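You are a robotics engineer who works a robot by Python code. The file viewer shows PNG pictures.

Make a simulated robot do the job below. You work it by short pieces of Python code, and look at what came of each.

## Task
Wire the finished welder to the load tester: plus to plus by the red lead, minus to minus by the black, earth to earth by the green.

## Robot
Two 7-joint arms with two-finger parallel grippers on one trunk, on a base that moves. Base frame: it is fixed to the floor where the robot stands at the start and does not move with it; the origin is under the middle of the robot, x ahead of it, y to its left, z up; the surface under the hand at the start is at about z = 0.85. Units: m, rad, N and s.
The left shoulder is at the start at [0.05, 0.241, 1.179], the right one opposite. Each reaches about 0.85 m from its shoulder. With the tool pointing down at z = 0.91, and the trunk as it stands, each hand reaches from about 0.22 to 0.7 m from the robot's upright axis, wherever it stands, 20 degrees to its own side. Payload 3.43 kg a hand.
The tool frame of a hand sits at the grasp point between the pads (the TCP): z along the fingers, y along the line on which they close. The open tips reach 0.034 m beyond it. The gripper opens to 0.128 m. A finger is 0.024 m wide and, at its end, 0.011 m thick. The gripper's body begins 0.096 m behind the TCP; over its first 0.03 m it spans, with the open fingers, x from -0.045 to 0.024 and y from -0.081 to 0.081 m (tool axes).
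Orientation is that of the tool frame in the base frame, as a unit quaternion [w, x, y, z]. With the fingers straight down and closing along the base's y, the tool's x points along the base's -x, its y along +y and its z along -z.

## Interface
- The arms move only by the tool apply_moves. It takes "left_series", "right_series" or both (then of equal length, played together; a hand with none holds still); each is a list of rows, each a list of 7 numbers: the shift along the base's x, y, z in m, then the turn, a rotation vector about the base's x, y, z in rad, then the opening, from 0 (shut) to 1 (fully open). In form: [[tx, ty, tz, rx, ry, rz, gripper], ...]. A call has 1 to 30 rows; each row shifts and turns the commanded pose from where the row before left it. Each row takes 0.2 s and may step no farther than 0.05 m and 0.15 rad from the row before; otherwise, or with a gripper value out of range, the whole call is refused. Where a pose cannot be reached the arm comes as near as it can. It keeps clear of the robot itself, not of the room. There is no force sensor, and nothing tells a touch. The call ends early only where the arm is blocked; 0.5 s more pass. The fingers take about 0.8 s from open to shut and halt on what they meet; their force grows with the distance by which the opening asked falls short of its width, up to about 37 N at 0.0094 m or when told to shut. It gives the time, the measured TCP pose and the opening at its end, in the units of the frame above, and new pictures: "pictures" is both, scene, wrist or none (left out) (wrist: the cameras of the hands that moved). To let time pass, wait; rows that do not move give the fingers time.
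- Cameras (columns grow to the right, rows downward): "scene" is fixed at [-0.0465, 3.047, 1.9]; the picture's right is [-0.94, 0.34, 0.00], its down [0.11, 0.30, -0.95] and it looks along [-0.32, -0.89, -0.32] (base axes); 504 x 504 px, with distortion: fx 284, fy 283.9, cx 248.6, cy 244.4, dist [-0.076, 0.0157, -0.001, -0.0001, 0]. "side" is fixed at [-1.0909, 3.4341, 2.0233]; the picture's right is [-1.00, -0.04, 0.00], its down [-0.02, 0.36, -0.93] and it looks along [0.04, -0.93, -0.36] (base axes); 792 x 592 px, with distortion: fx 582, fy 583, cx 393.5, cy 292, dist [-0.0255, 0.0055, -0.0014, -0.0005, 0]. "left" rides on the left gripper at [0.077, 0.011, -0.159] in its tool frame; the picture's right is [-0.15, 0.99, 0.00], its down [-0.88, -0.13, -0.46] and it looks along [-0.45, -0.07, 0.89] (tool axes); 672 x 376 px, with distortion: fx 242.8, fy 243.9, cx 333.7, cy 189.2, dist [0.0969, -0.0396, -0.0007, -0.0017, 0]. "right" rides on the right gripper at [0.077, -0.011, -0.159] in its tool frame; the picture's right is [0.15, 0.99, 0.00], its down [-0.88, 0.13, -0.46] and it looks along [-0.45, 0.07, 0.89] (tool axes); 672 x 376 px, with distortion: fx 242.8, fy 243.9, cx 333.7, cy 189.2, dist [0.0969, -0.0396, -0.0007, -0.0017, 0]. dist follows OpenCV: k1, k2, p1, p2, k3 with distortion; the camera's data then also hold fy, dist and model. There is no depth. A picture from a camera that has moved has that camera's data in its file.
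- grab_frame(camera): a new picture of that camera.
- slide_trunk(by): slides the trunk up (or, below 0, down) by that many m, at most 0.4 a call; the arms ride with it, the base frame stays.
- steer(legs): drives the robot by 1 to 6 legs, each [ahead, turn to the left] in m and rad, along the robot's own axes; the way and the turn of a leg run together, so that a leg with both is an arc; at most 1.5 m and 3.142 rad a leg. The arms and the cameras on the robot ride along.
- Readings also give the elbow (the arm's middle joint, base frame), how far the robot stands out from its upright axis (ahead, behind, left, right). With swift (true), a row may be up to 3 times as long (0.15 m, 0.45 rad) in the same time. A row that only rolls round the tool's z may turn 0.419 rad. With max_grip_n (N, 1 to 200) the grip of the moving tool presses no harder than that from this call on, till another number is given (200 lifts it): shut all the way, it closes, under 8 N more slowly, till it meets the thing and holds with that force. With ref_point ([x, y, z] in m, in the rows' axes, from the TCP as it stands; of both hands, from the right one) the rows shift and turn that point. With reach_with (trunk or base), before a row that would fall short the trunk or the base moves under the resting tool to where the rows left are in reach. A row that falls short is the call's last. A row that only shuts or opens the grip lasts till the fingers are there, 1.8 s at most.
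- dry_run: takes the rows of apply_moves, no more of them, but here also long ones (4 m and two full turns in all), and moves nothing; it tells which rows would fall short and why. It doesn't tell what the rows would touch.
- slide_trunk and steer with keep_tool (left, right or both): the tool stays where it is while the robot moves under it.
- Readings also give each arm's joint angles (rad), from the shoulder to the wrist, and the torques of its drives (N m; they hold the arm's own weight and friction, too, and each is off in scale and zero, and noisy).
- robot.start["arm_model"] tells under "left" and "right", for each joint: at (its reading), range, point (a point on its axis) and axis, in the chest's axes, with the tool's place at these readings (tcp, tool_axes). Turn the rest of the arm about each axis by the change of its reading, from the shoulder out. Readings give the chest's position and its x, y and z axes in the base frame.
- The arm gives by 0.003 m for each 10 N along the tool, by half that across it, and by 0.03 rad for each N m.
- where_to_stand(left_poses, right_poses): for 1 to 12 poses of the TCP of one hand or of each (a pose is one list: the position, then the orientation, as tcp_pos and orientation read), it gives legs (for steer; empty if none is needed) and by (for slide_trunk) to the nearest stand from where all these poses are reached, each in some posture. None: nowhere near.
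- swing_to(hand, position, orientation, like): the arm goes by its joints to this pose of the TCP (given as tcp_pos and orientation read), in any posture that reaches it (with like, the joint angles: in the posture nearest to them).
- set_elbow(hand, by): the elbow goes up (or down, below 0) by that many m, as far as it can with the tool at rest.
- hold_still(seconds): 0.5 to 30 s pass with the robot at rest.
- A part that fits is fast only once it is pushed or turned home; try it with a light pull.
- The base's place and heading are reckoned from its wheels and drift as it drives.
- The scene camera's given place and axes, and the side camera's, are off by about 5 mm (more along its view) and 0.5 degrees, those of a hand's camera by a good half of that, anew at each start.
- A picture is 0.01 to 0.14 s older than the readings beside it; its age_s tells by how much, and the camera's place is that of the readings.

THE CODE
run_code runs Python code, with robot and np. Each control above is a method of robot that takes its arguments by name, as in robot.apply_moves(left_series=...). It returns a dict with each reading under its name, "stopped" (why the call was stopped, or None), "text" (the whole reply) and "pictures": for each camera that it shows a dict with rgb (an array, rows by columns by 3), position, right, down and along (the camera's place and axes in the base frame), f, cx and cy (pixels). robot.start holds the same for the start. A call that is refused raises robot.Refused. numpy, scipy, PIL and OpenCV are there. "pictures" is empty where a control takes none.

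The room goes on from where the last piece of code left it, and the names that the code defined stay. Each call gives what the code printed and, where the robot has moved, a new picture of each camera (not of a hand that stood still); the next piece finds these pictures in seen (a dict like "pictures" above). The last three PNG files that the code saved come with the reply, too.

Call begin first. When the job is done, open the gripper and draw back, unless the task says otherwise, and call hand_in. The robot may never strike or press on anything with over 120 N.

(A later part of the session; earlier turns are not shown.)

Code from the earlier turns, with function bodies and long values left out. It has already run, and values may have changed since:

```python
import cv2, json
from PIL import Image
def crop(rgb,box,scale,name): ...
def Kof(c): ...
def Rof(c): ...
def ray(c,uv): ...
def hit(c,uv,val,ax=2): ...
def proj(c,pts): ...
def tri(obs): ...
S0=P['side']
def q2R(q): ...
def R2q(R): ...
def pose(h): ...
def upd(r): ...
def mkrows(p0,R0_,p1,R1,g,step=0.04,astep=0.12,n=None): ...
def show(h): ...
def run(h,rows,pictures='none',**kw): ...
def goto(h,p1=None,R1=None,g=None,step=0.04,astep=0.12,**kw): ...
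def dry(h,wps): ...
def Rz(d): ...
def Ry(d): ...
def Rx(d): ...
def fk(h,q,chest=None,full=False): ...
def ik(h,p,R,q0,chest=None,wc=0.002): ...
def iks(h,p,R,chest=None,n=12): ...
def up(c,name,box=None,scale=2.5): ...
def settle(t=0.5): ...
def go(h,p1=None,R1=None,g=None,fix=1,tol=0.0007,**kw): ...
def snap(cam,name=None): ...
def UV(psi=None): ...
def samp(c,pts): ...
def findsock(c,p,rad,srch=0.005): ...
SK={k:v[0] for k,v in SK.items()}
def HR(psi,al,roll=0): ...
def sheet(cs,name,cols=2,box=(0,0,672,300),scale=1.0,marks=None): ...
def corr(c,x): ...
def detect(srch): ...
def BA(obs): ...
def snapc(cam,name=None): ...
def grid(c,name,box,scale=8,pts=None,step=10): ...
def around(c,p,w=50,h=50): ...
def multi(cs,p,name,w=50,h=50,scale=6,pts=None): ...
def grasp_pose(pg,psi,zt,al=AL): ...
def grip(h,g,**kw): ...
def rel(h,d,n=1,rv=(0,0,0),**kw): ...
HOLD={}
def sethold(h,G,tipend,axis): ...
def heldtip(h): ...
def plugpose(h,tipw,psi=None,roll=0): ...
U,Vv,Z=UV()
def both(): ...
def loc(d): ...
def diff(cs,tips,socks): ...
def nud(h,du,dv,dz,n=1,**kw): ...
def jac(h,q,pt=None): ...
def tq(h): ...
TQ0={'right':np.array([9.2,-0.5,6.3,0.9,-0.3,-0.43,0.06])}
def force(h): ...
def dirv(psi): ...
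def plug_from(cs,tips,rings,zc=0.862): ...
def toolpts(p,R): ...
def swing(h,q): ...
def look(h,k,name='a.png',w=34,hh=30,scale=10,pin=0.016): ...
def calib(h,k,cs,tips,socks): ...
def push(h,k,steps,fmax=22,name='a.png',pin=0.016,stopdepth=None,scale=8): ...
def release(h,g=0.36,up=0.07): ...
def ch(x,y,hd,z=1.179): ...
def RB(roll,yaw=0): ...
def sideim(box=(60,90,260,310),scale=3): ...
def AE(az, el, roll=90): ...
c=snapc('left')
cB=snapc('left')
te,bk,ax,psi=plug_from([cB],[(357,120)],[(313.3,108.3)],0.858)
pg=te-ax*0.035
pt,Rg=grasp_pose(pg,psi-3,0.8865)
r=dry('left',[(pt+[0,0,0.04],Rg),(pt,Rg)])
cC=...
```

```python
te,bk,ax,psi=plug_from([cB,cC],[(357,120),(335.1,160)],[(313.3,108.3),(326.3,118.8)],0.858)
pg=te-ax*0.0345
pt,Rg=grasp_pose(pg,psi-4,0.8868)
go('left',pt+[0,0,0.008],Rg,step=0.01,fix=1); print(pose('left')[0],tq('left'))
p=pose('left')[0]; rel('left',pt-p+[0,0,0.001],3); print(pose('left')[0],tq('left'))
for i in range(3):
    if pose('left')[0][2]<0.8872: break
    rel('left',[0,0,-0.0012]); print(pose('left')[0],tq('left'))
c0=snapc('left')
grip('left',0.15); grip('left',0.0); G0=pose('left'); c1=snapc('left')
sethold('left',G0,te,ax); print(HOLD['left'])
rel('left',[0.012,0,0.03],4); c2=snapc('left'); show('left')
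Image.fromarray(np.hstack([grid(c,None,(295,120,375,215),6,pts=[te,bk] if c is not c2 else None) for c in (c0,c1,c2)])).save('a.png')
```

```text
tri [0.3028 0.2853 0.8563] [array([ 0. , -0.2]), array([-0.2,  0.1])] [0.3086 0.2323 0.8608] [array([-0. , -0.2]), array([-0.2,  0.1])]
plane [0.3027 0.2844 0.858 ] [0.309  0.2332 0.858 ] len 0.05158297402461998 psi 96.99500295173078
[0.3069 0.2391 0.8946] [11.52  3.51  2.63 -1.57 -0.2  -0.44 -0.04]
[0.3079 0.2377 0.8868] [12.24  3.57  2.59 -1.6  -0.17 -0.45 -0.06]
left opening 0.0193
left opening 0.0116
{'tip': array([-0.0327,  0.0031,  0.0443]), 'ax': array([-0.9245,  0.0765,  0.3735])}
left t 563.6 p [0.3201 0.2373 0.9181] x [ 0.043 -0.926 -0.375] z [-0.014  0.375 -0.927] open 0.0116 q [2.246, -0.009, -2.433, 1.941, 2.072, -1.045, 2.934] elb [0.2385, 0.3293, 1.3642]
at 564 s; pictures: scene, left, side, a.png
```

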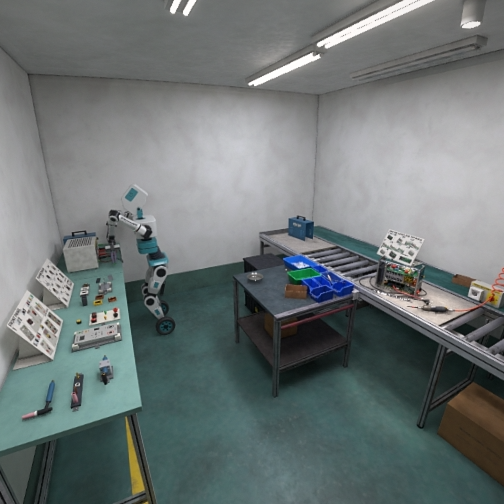

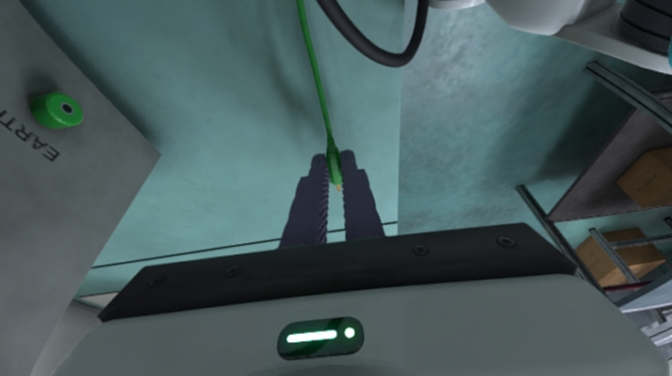

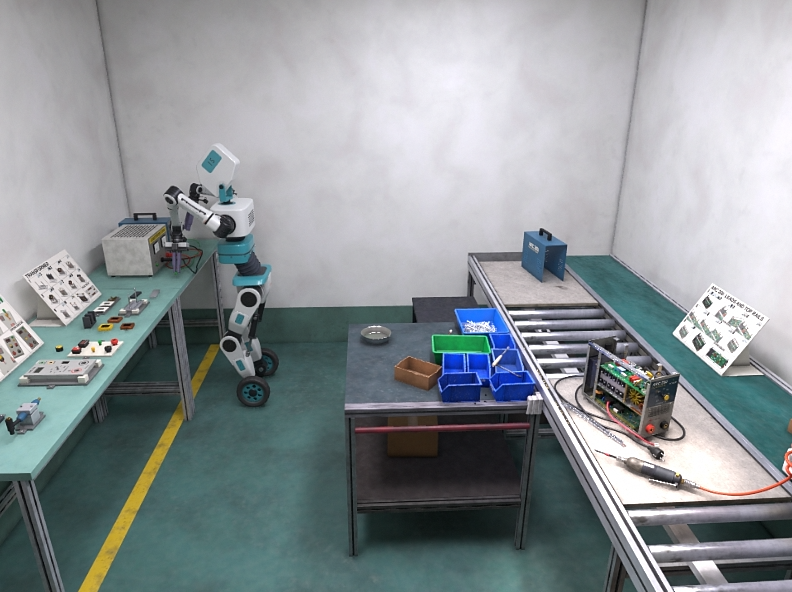

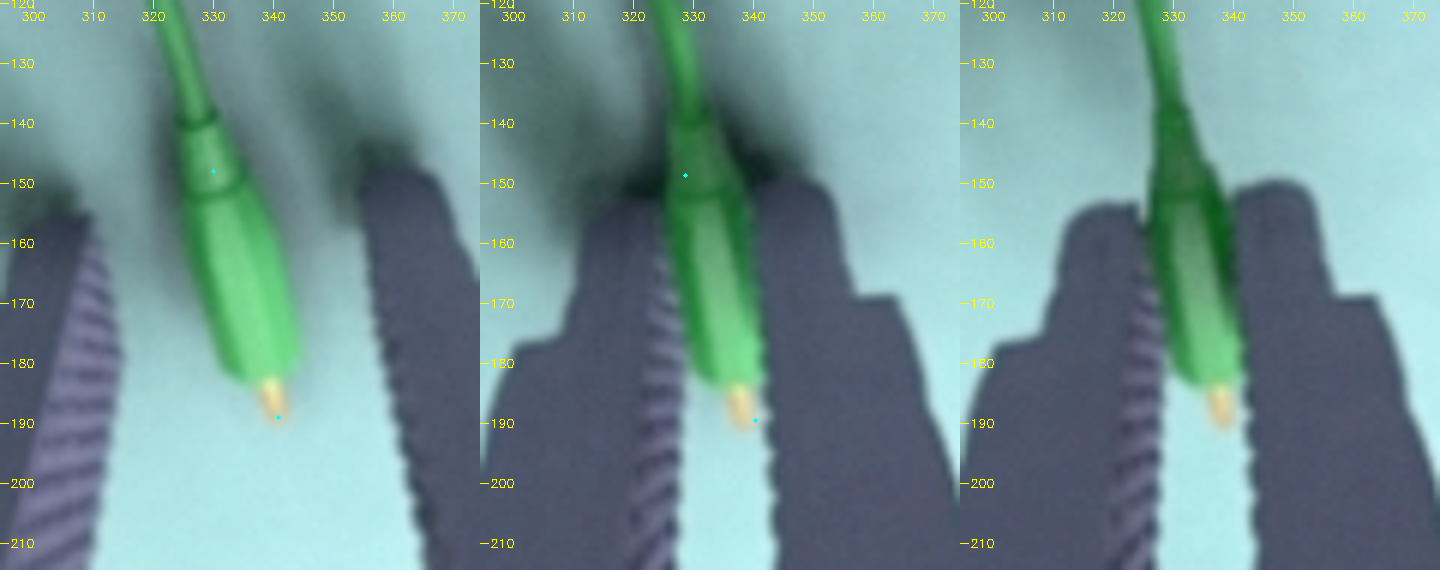

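```python
HOLD['left']['tip'][1]=0.0007; HOLD['left']['ax'][1]=0; HOLD['left']['ax']/=np.linalg.norm(HOLD['left']['ax'])
ws=[plugpose('left',[0.385,0.26,0.90],55),plugpose('left',[0.425,0.205,0.907],20),plugpose('left',SK['TE']-0.02*U+0.002*Vv)]
r=dry('left',ws)
if 'every row' in r['text']:
    for w in ws[:-1]: goto('left',*w,step=0.015,astep=0.07)
    go('left',*ws[-1],step=0.012,astep=0.07); show('left')
w=[([0.38,-0.02,1.02],HR(72,38)),([0.392,0.045,0.962],HR(72,38))]
r=dry('right',w)
if 'every row' in r['text']:
    goto('right',*w[0],g=0.55); go('right',*w[1],fix=0,step=0.02); show('right')
cs=look('left','TE',w=28,hh=26,scale=12,pin=0.016)
print([findsock(c,SK['TE'],r_,0.004) for c,r_ in zip(cs,(0.004,0.0065))])
```

```text
every row is in reach
left t 570.8 p [0.3956 0.1665 0.9366] x [-0.923 -0.089 -0.375] z [ 0.374  0.034 -0.927] open 0.0116 q [2.14, 0.201, -2.236, 2.023, 1.461, -0.929, 1.801] elb [0.2495, 0.3902, 1.3374]
every row is in reach
right t 574.6 p [0.3933 0.0463 0.9629] x [-0.24  -0.752 -0.613] z [ 0.187  0.584 -0.79 ] open 0.0708 q [1.311, 0.927, -1.384, 2.157, 1.4, -0.979, 0.051] elb [0.2499, -0.3744, 1.134]
pred sock-tip [21.32 -2.56  0.03] axis [1000.   -0.   -1.]
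pred px tip [array([339.2, 190.8]), array([318.6, 190.9])] sock [array([339.1, 204.5]), array([303. , 190.9])]
[(310, 169), (285, 164)] 12
[(array([339.699 , 202.7036]), np.float64(0.11347168022506735)), (array([304.5042, 190.0196]), np.float64(0.3065149604458525))]
at 575 s; pictures: scene, right, left, side, a.png
```

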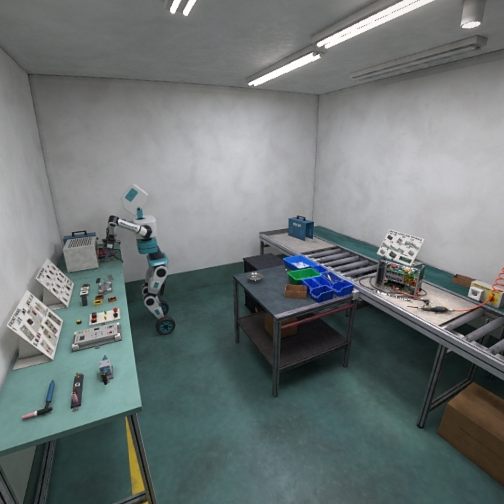

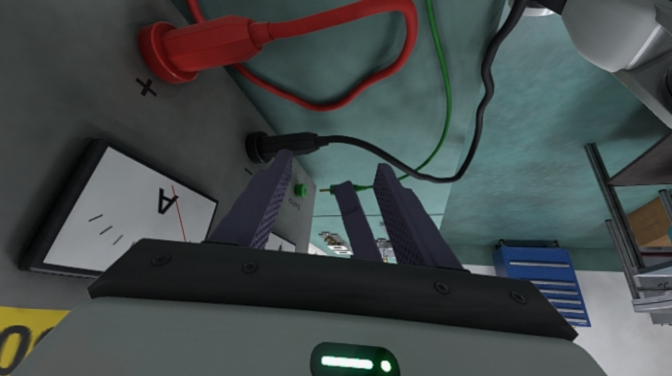

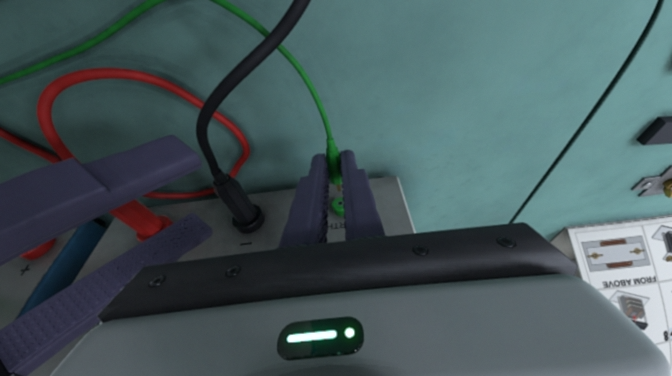

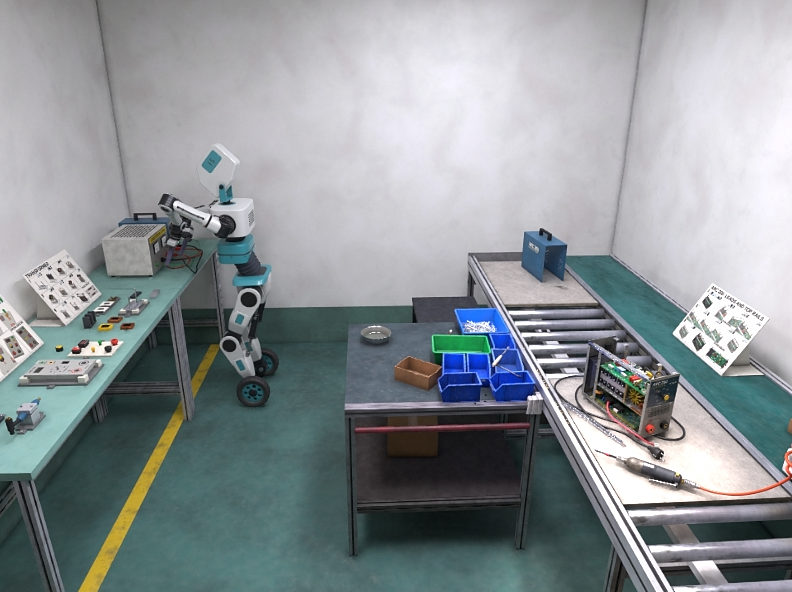

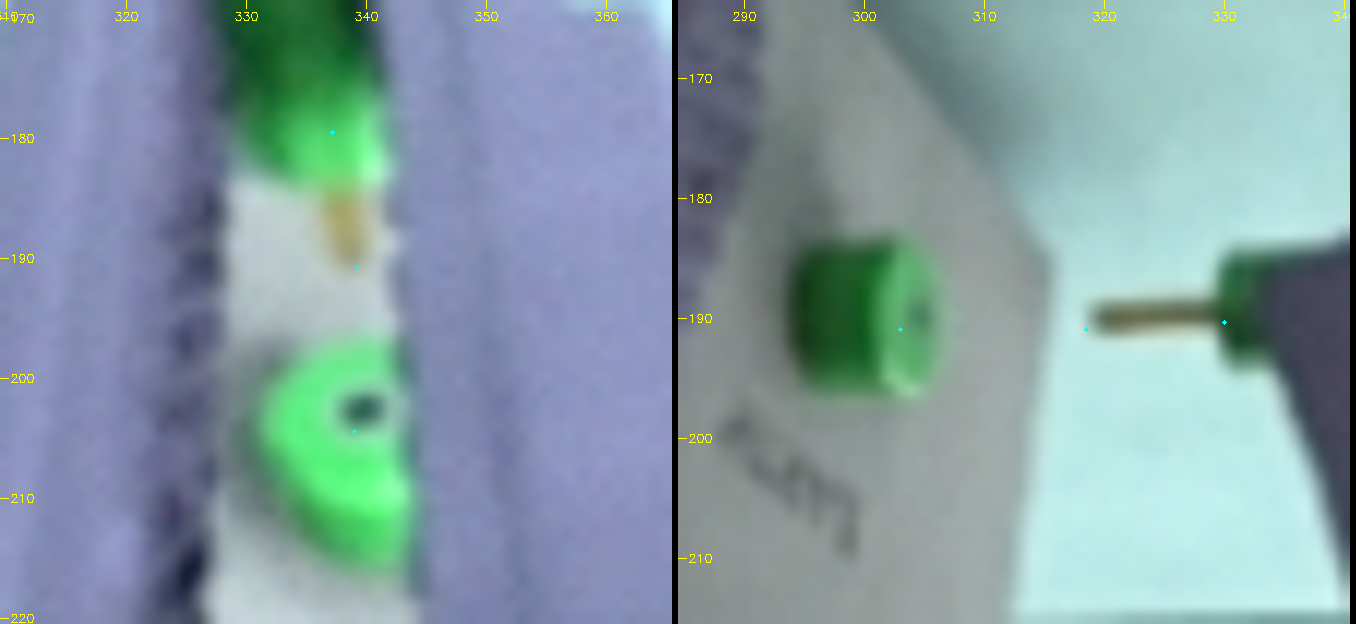

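```python
d=calib('left','TE',cs,[(338.7,189.8),(319.2,190.1)],[(339.7,202.7),(304.5,190.0)])
nud('left',d[0]-4.5,d[1],d[2],4)
cs=look('left','TE',w=20,hh=18,scale=17,pin=0.016)
```

```text
tip [0.4415 0.1713 0.9065] [array([-0. , -0.2]), array([-0.1,  0.1])] sock [0.4622 0.172  0.906 ] [array([-0.1, -0.3]), array([-0.1,  0.2])] 
sock-tip mm (u,v,z) [20.73 -1.35 -0.56]
moved [16.2  -2.79  0.1 ] tq [12.85, 1.82, 4.47, -1.88, -0.46, -0.07, -0.04]
pred sock-tip [ 4.52  1.52 -0.66] axis [1000.   -2.   -1.]
pred px tip [array([337.5, 189.1]), array([307. , 189.9])] sock [array([339.6, 191.4]), array([304.3, 190.2])]
[(318, 169), (288, 171)] 17
at 577 s; pictures: scene, left, side, a.png
```

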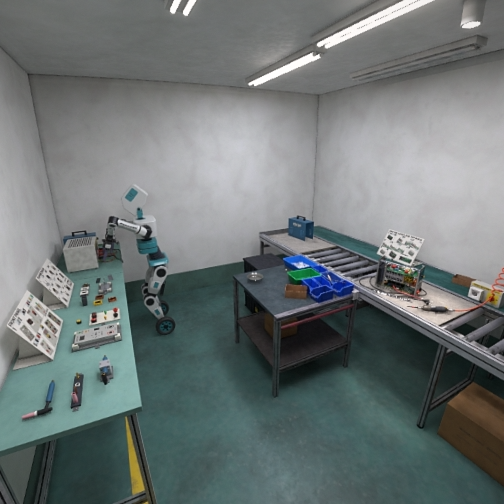

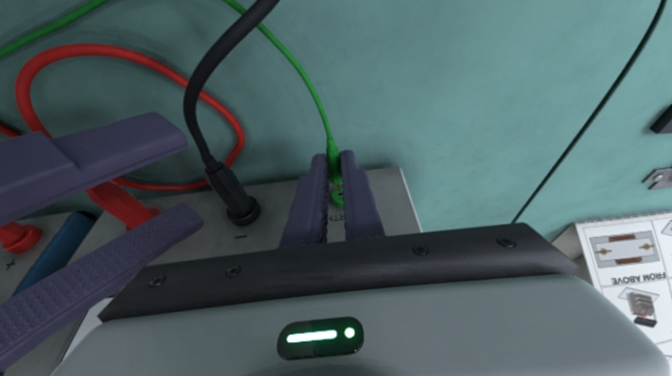

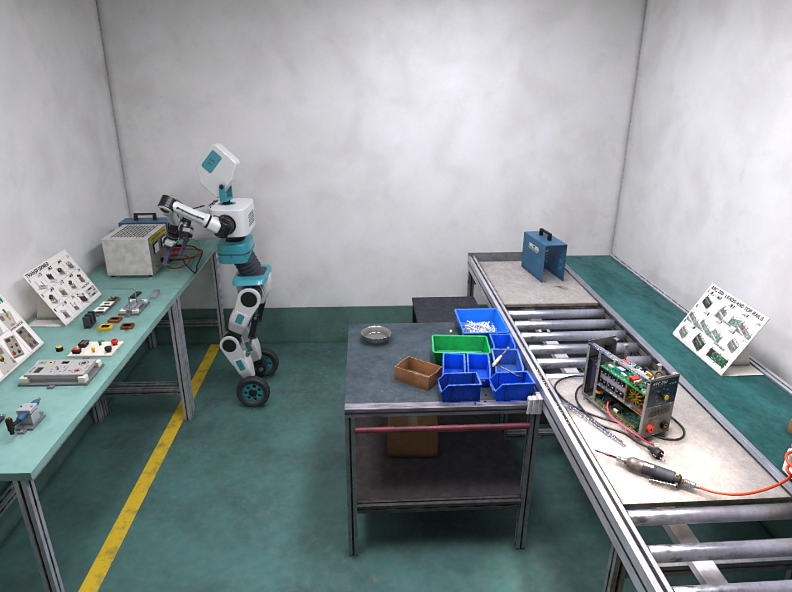

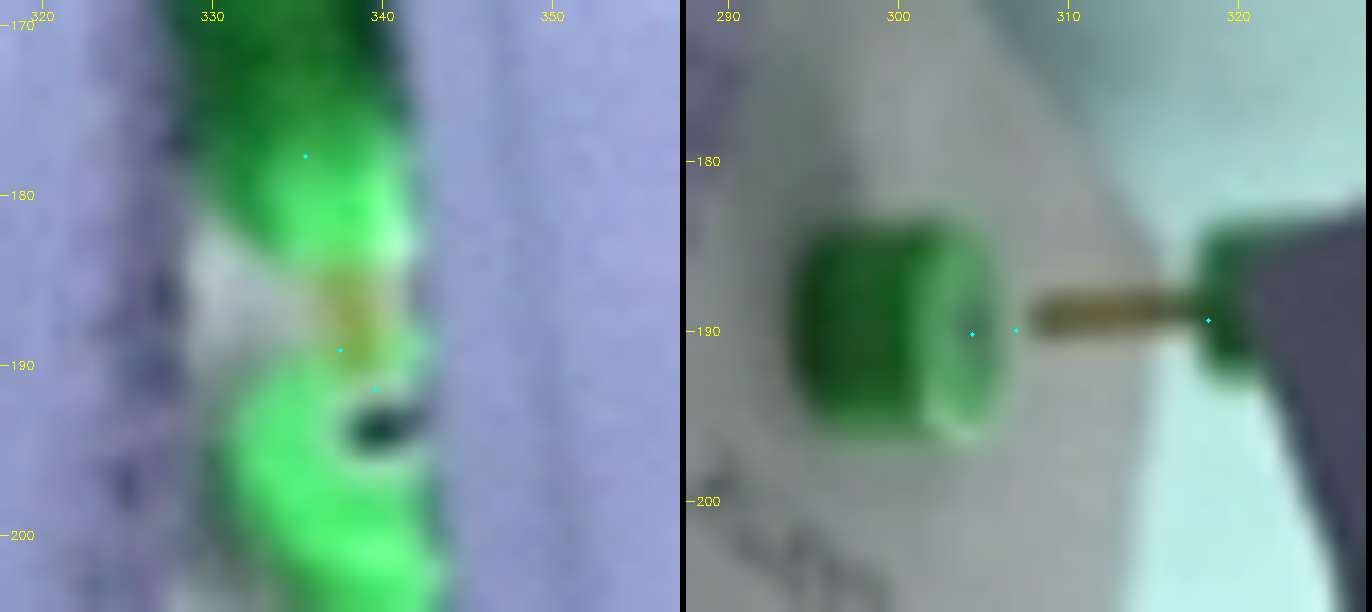

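```python
d=calib('left','TE',cs,[(338.7,189.8),(308.1,189.2)],[(339.9,193.8),(304.4,190.0)])
nud('left',d[0]-2,d[1],d[2],2)
TQ0['left']=tq('left')
cs=look('left','TE',w=20,hh=18,scale=17,pin=0.016)
```

```text
tip [0.4575 0.171  0.9062] [array([-0.3, -1.3]), array([-0.7,  0.7])] sock [0.4629 0.172  0.9068] [array([-0.2, -1.3]), array([-0.6,  0.7])] 
sock-tip mm (u,v,z) [5.46 0.52 0.62]
moved [2.46 2.57 0.1 ] tq [12.91, 1.83, 4.64, -1.97, -0.47, -0.09, -0.05]
pred sock-tip [ 3.07 -1.96  0.61] axis [1000.   -2.   -3.]
pred px tip [array([339.1, 188.1]), array([306.5, 190.8])] sock [array([337.6, 190.9]), array([303.8, 190.7])]
[(317, 168), (287, 172)] 17
at 579 s; pictures: scene, left, side, a.png
```

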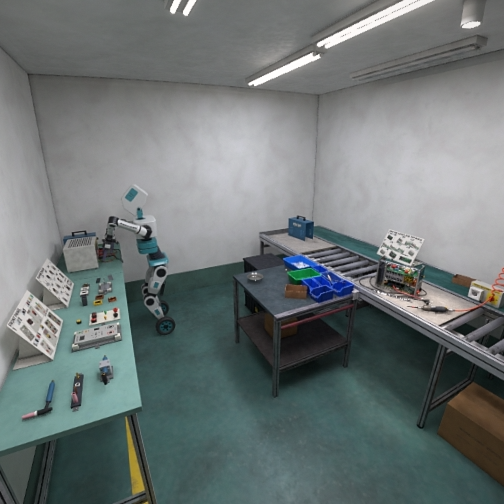

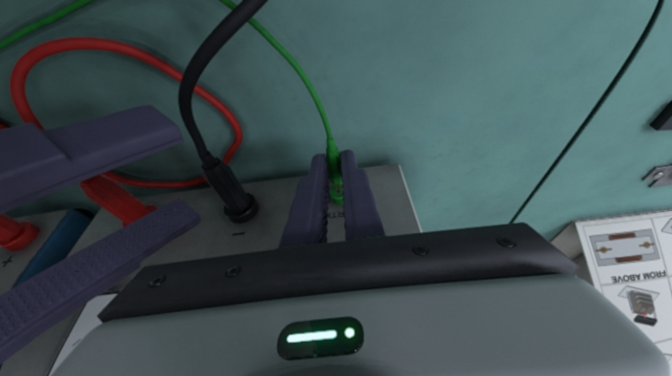

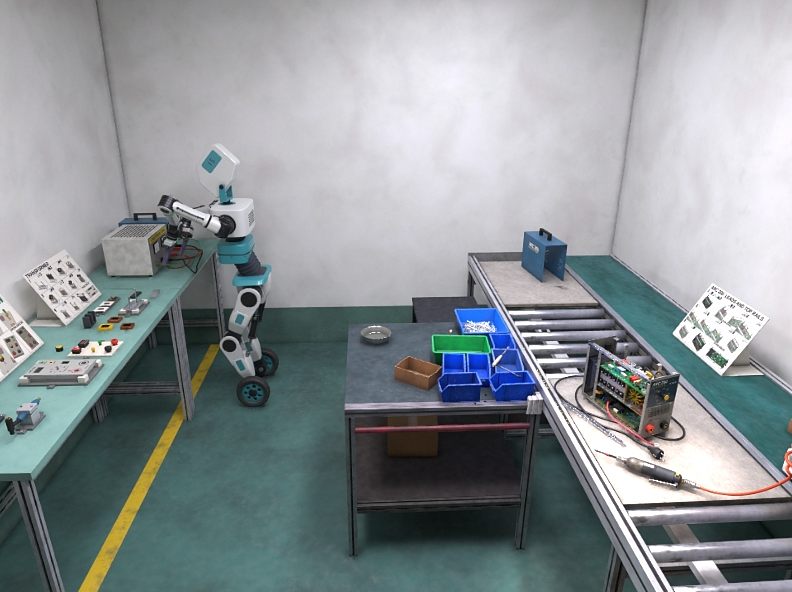

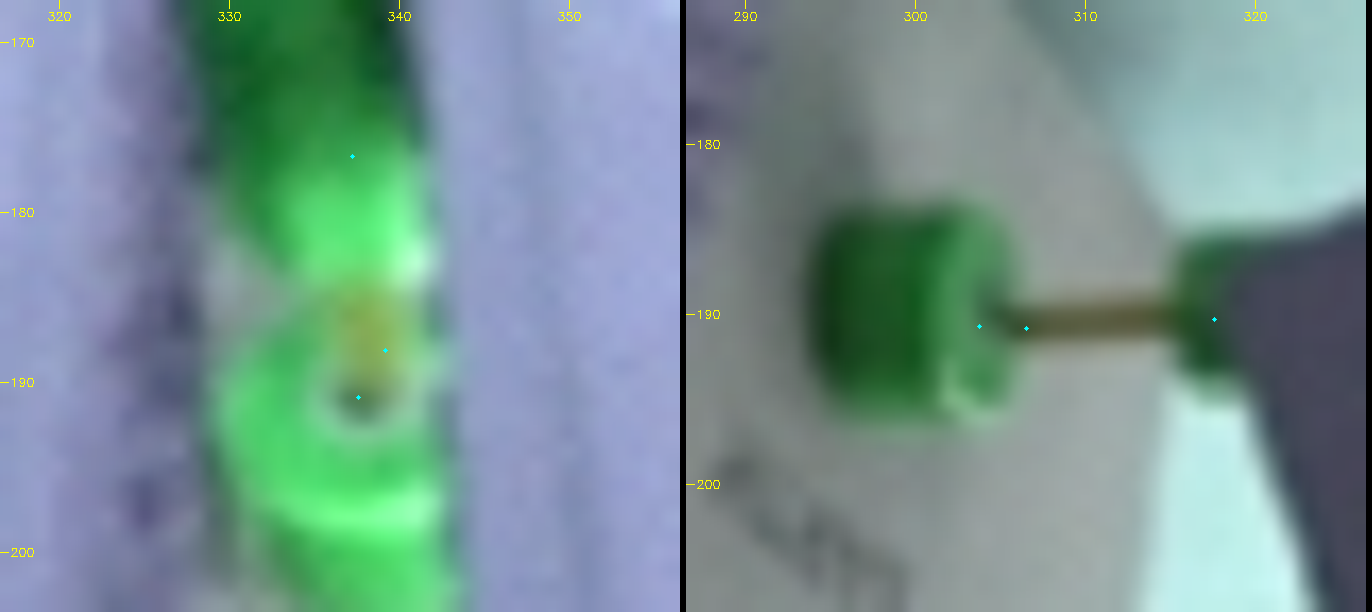

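```python
d=calib('left','TE',cs,[(338.7,189.8),(305.7,190.7)],[(337.7,190.7),(304.4,190.0)])
nud('left',2,-0.7,-0.3,2); print(force('left'))
push('left','TE',[2,3,3,3],fmax=5.5,scale=9)
c=snapc('left'); grid(c,'b.png',(305,140,365,220),9)
```

```text
tip [0.4609 0.1731 0.9066] [array([-0.1, -0.5]), array([-0.2,  0.3])] sock [0.4626 0.1721 0.9061] [array([-0.1, -0.6]), array([-0.3,  0.3])] 
sock-tip mm (u,v,z) [ 1.56 -1.15 -0.5 ]
moved [ 3.74 -1.77  1.3 ] tq [13.02, 2.06, 4.44, -2.06, -0.48, -0.07, -0.06]
[ 0.2  0.  -0.2]
moved [-0.43 -0.26 -1.3 ] tq [13.04, 2.42, 4.49, -1.84, -0.46, -0.06, -0.05]
   sock-tip [-1.76  0.88 -0.5 ] axis [1000.   -2.   -3.] F [-0.   0.1  0.1]
moved [ 3.85  1.33 -1.8 ] tq [13.43, 3.01, 4.53, -2.84, -0.91, -0.12, -0.09]
   sock-tip [-5.6  -0.45  1.3 ] axis [1000.   -2.   -3.] F [ 2.4 -0.  -0.2]
moved [ 2.91 -0.08  1.3 ] tq [13.78, 2.39, 4.61, -3.17, -1.02, -0.03, -0.08]
   sock-tip [-8.51 -0.44 -0.01] axis [1000.   -2.   -3.] F [ 2.8 -0.4  0. ]
moved [ 2.92  0.02 -0.2 ] tq [13.74, 1.95, 5.09, -3.52, -1.27, 0.18, -0.08]
   sock-tip [-11.42  -0.46   0.2 ] axis [1000.   -0.   -3.] F [ 3.9 -1.4 -0.4]
at 585 s; pictures: scene, left, side, a.png, b.png
```

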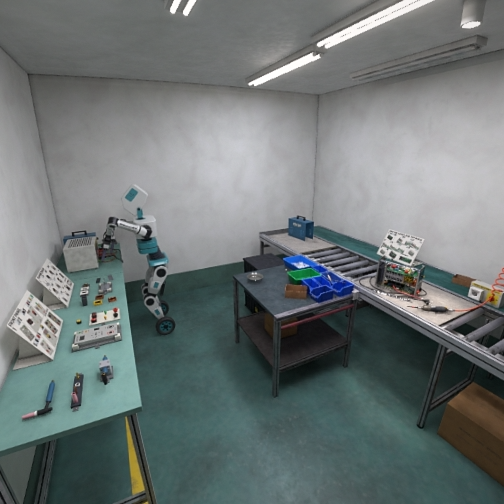

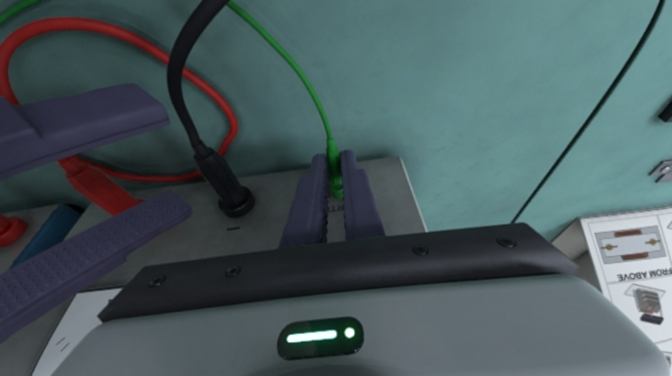

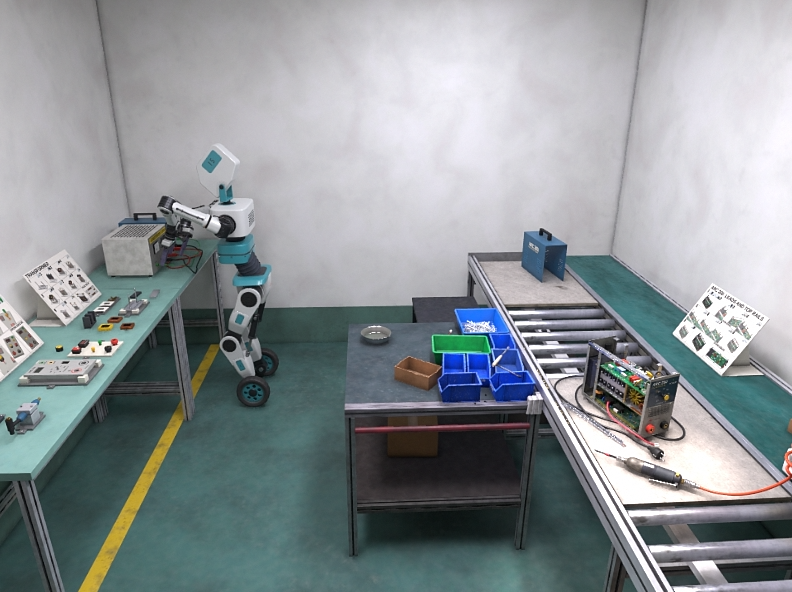

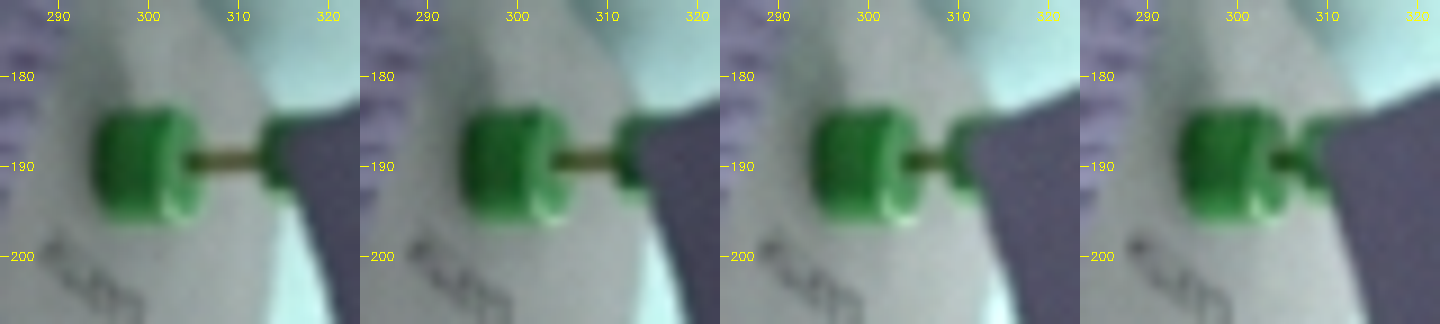

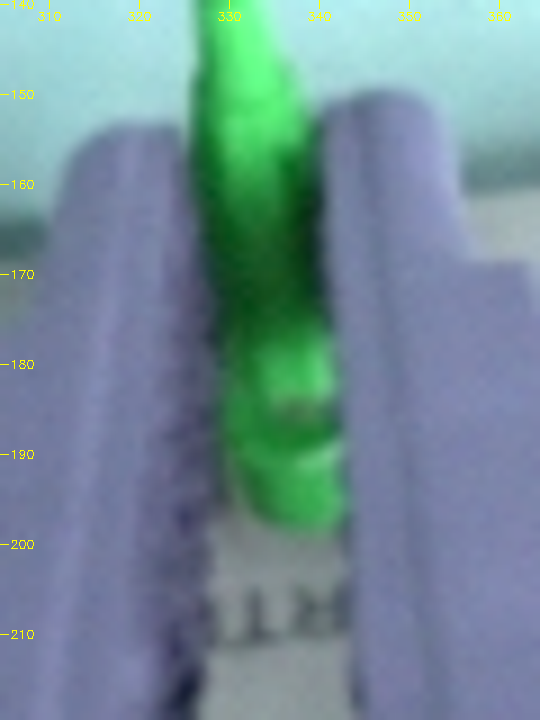

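```python
push('left','TE',[3,3,3,3,3,3,2,2],fmax=17,scale=9)
c=snapc('left'); grid(c,'b.png',(305,140,365,220),9)
```

```text
moved [ 0.21  0.08 -0.1 ] tq [14.61, 2.66, 4.85, -4.97, -1.87, 0.23, -0.08]
   sock-tip [-11.52  -0.62   0.47] axis [1000.   -0.   -7.] F [ 7.2 -1.6 -0.7]
moved [1.92 0.11 1.  ] tq [15.21, 3.14, 4.39, -6.0, -2.52, 0.23, -0.11]
   sock-tip [-13.25  -0.66  -0.23] axis [1000.   -2.  -13.] F [10.7 -1.8 -1.7]
moved [ 4.1 -0.2 -0.2] tq [15.08, 3.13, 4.81, -5.54, -2.2, 0.24, -0.11]
   sock-tip [-17.42  -0.62  -0.15] axis [1000.    0.  -11.] F [ 8.7 -1.6 -0.6]
moved [-0.65 -1.54 -1.7 ] tq [16.21, 4.36, 4.29, -7.58, -3.16, 0.22, -0.13]
   sock-tip [-16.64   1.08   1.76] axis [1000.   -2.  -15.] F [14.  -1.6 -1.4]
moved [ 0.2  -0.02  0.  ] tq [16.81, 4.98, 4.04, -9.13, -3.94, 0.24, -0.09]
   sock-tip [-16.71   1.25   1.94] axis [1000.   -4.  -19.] F [18.2 -1.7 -2.4]
at 590 s; pictures: scene, left, side, a.png, b.png
```

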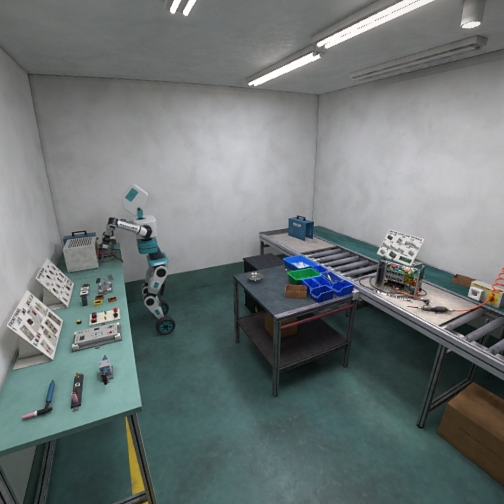

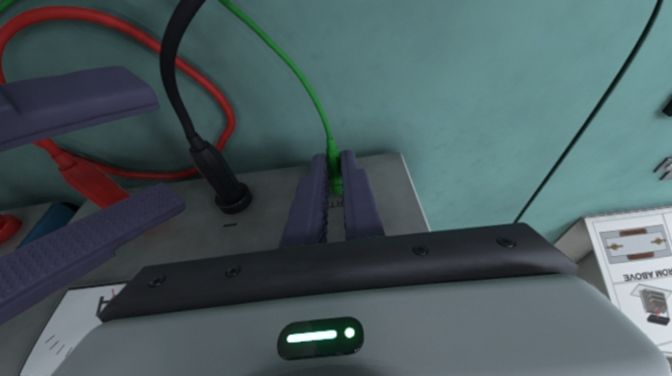

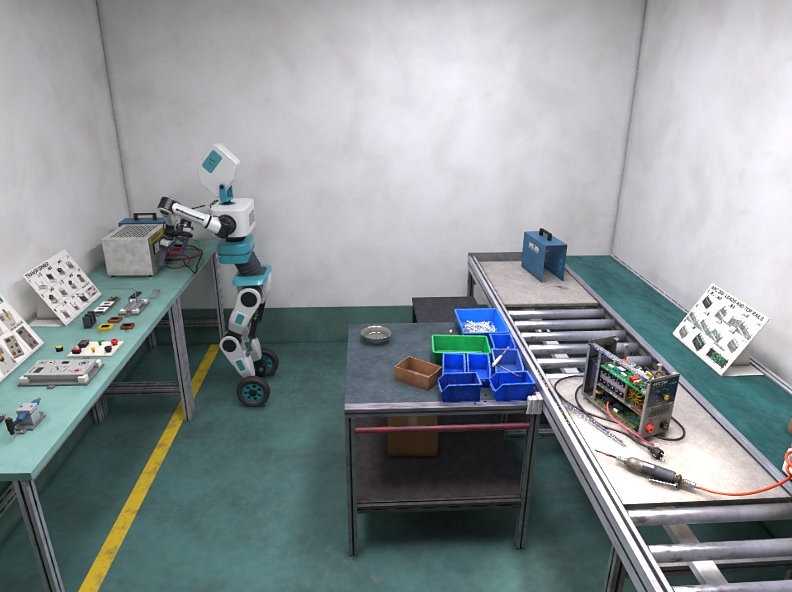

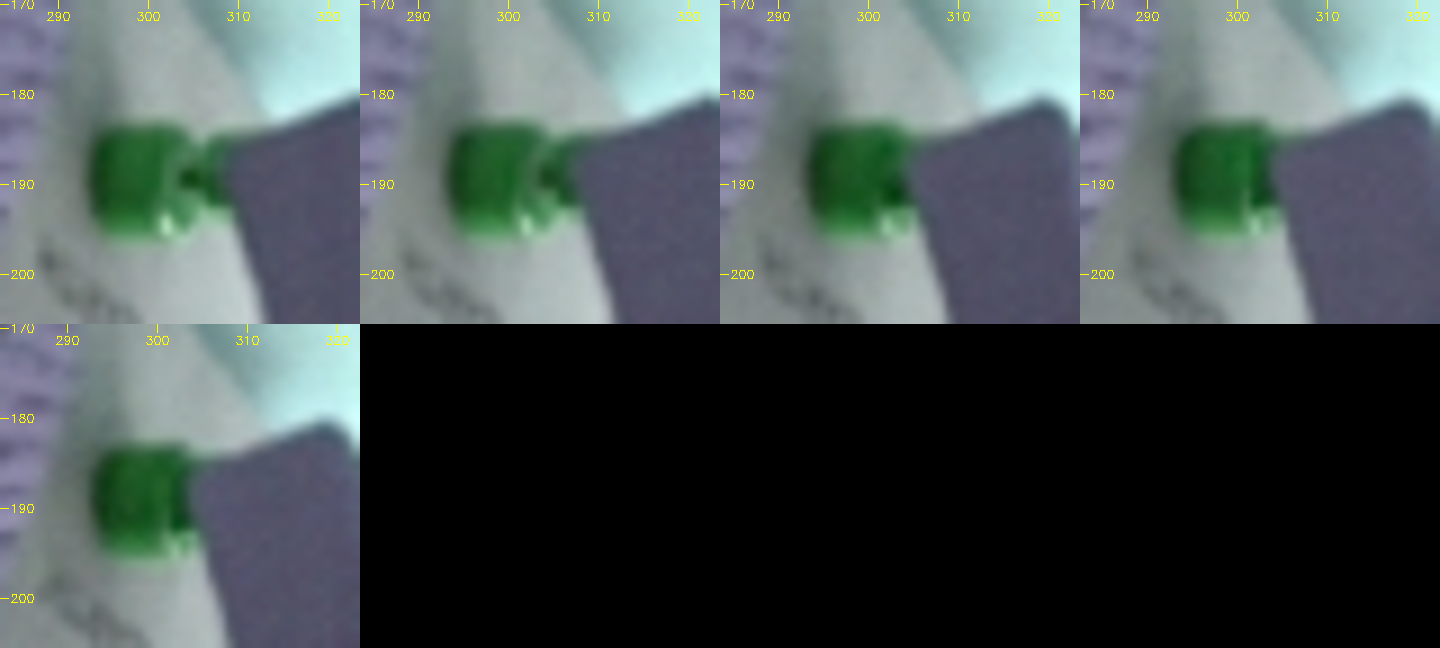

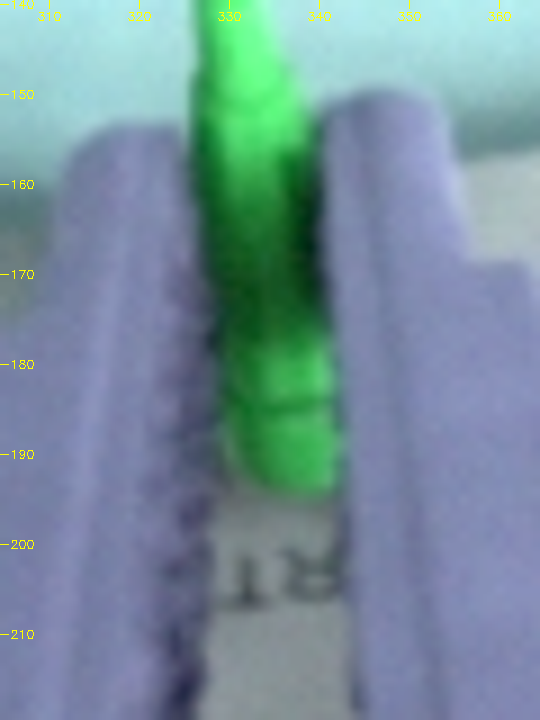

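```python
push('left','TE',[-7,-3,-2,-1.5,-1,-1,-1],fmax=99,name='b.png')
release('left',g=0.28)
c=snapc('right'); grid(c,'a.png',(230,120,380,215),8)
go('right',[0.37,-0.05,1.06],HR(45,25),fix=0)
go('left',[0.37,0.20,1.07],HR(5,5),fix=0)
go('right',[0.42,-0.205,1.06],HR(5.6,-5),g=1.0,fix=0)
go('left',[0.385,0.07,1.03],HR(5.6,-5),g=1.0,fix=0)
cr,cl=both()
Image.fromarray(np.rot90(np.vstack([cv2.resize(c['rgb'][40:280,150:550],None,fx=3,fy=3,interpolation=cv2.INTER_CUBIC) for c in (cr,cl)]),2).copy()).save('c.png')
```

```text
moved [-0.3   0.03 -0.3 ] tq [15.04, 2.54, 4.64, -4.94, -2.03, 0.16, -0.04]
   sock-tip [-16.6    1.07   1.97] axis [1000.   -2.  -13.] F [ 7.6 -1.3 -0.3]
moved [-0.07  0.31  0.1 ] tq [14.17, 2.1, 4.8, -3.26, -1.04, -0.01, -0.02]
   sock-tip [-16.77   0.85   1.49] axis [1000.   -2.   -5.] F [ 2.4 -0.4  0.9]
moved [-0.21 -0.08 -0.2 ] tq [12.85, 1.28, 5.19, -1.29, -0.18, 0.28, -0.08]
   sock-tip [-16.69   0.78   1.48] axis [1000.    0.   -1.] F [-1.9 -1.1  0.6]
moved [-0.1   0.01  0.  ] tq [13.3, 1.1, 6.12, -0.39, 0.16, 0.35, -0.06]
   sock-tip [-16.65   0.69   1.39] axis [1000.    2.    1.] F [-5.3 -1.2  3.5]
moved [ 0.39 -0.14  0.5 ] tq [14.81, 2.19, 5.7, -4.61, -1.77, 0.65, -0.08]
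F 6.0
moved [-0.1   0.01 -0.2 ] tq [14.42, 1.96, 5.75, -2.92, -1.14, 0.57, -0.06]
F [ 2.2 -2.4  1.5]
left opening 0.0354
at 608 s; pictures: scene, right, left, side, b.png, a.png, c.png
```

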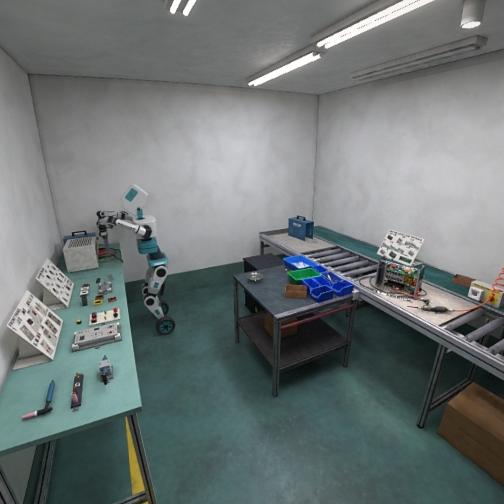

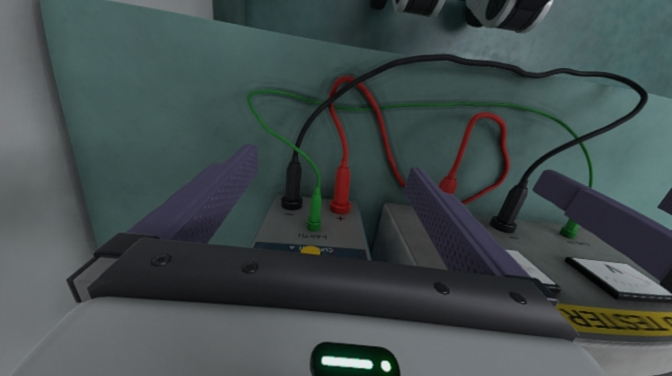

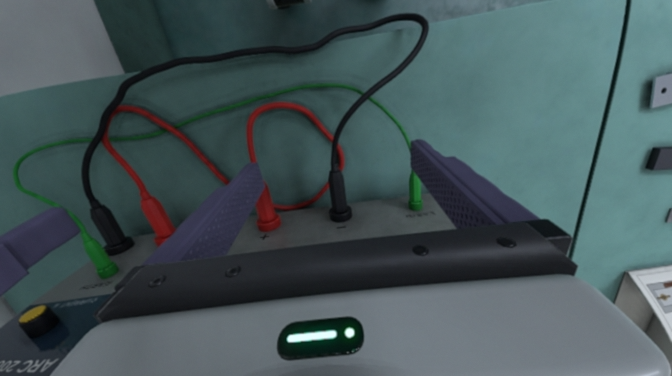

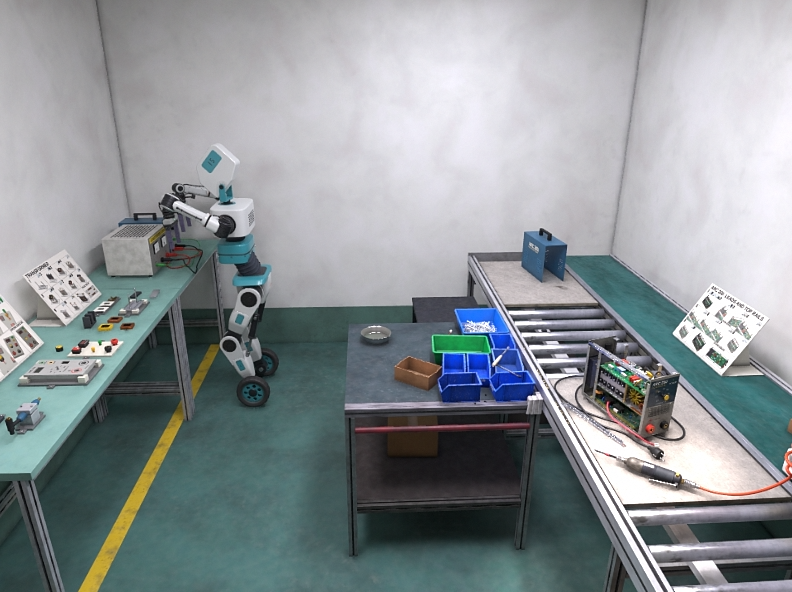

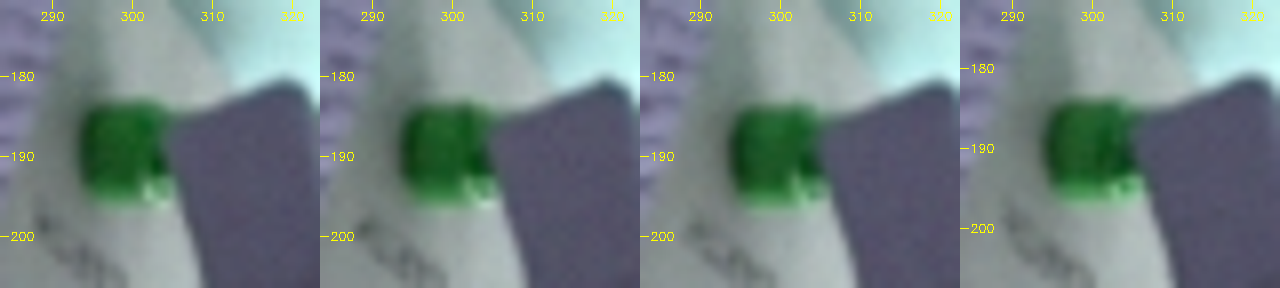

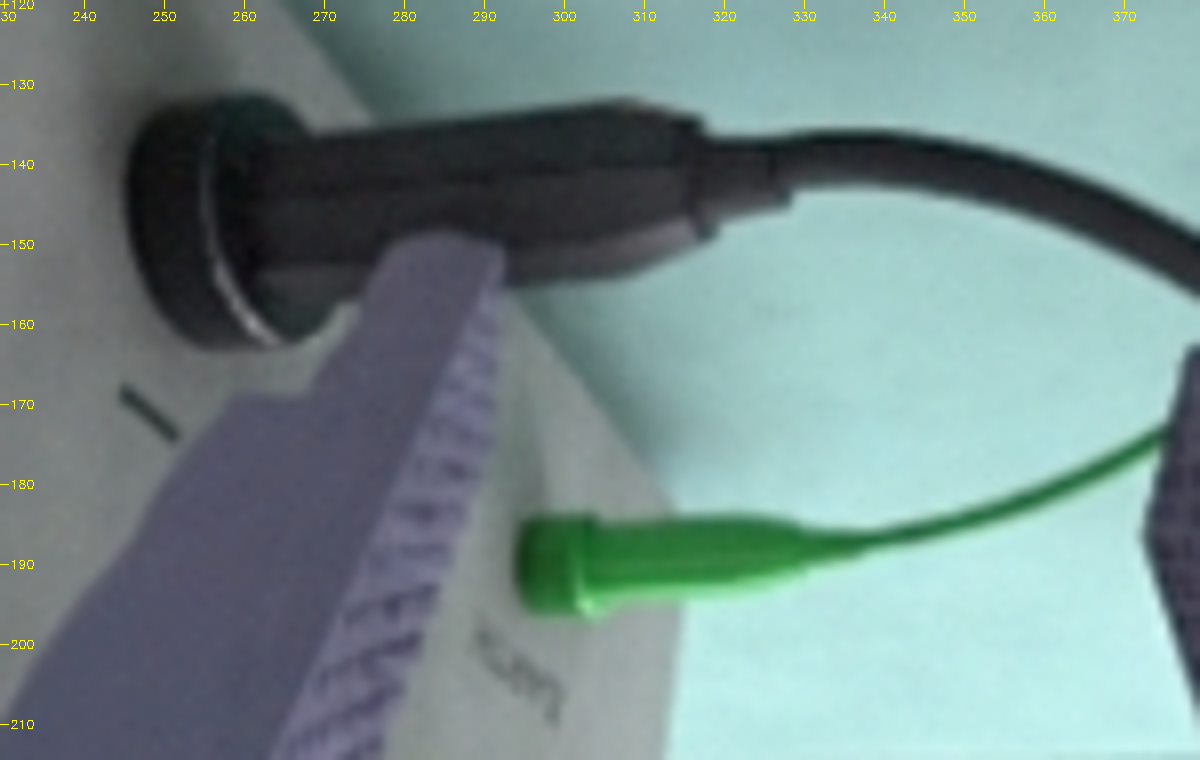

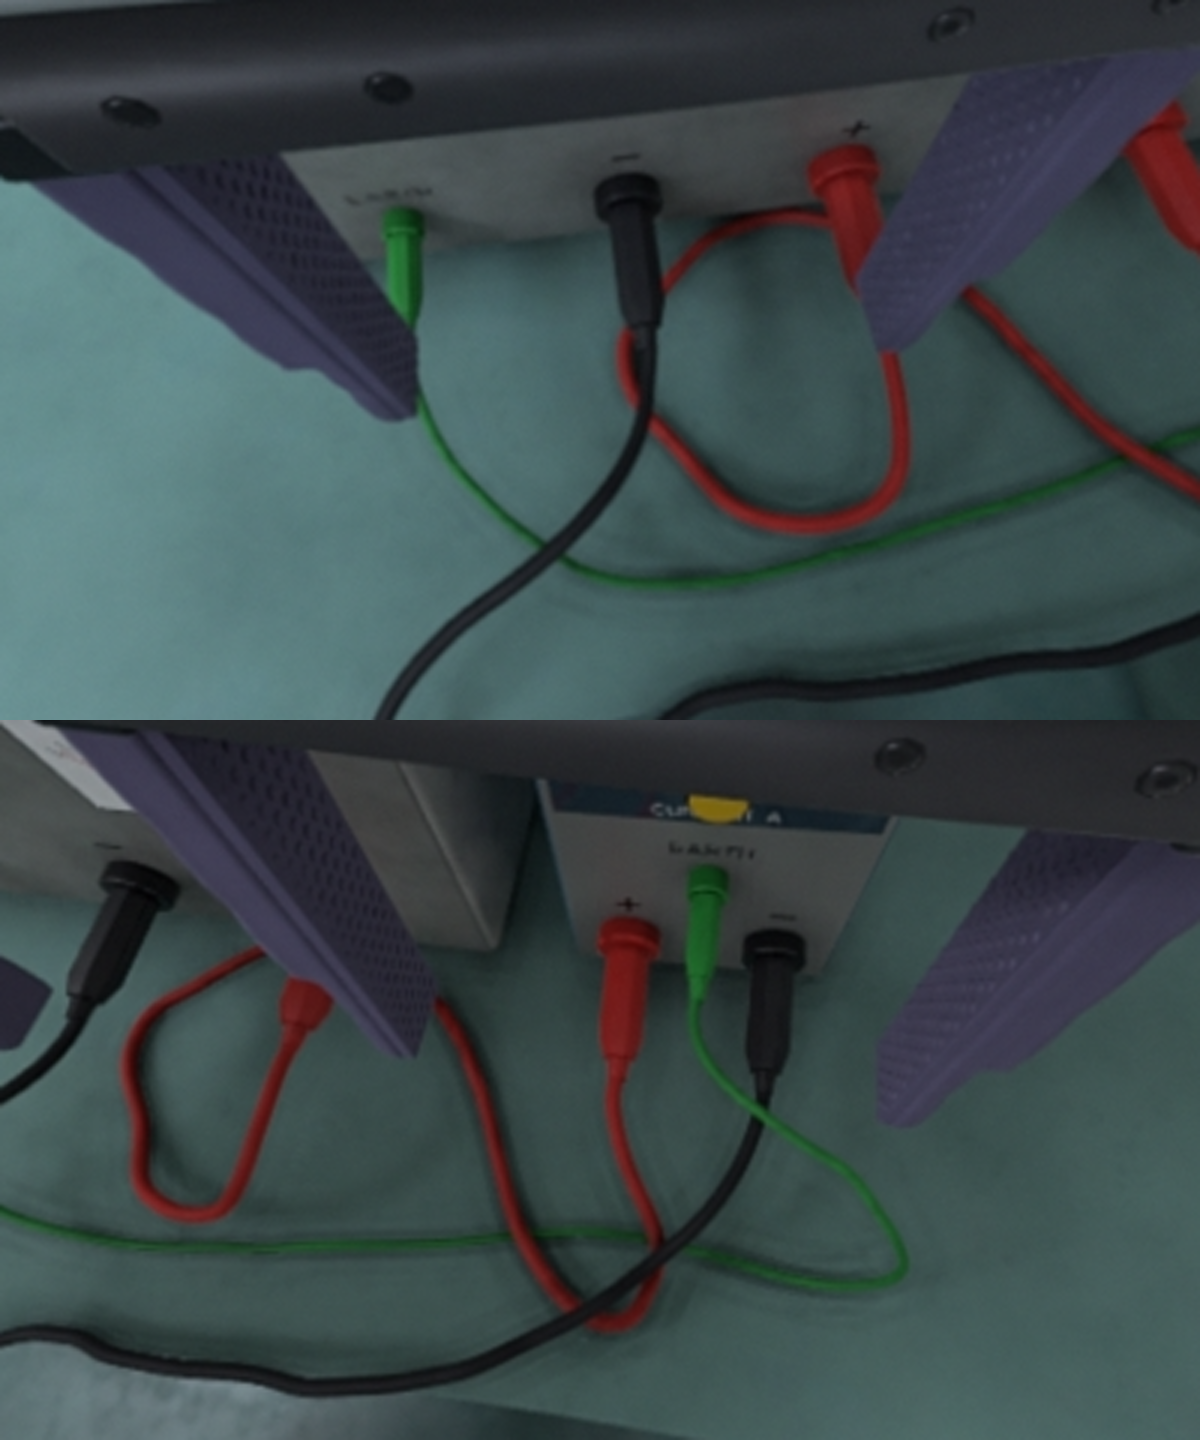

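```python
go('left',[0.33,0.24,1.19],HR(5.6,5),fix=0); go('right',[0.36,-0.15,1.19],HR(5.6,5),fix=0)
upd(robot.steer(legs=[[-0.08,0]])); settle(6)
cr,cl=both(); show('left'); show('right')
Sd=robot.grab_frame(camera='side')['pictures']['side']
Image.fromarray(np.hstack([grid(c,None,(0,190,230,400),4,step=50) for c in (S0,Sd)])).save('a.png')
Image.fromarray(np.rot90(cv2.resize(cr['rgb'][60:270,200:620],None,fx=3.5,fy=3.5,interpolation=cv2.INTER_CUBIC),2).copy()).save('b.png')
```

```text
left t 619.6 p [0.2524 0.2315 1.1881] x [-0.991 -0.105 -0.08 ] z [ 0.079  0.012 -0.997] open 0.1277 q [2.463, 0.564, -1.868, 1.789, 2.257, -1.607, 1.145] elb [0.0728, 0.4795, 1.3885]
right t 619.6 p [ 0.2829 -0.1578  1.1891] x [-0.991 -0.104 -0.084] z [ 0.084  0.008 -0.996] open 0.1276 q [2.244, 0.972, -1.581, 1.873, 2.051, -1.913, 0.97] elb [0.1231, -0.3976, 1.2995]
at 620 s; pictures: scene, right, left, side, a.png, b.png
```

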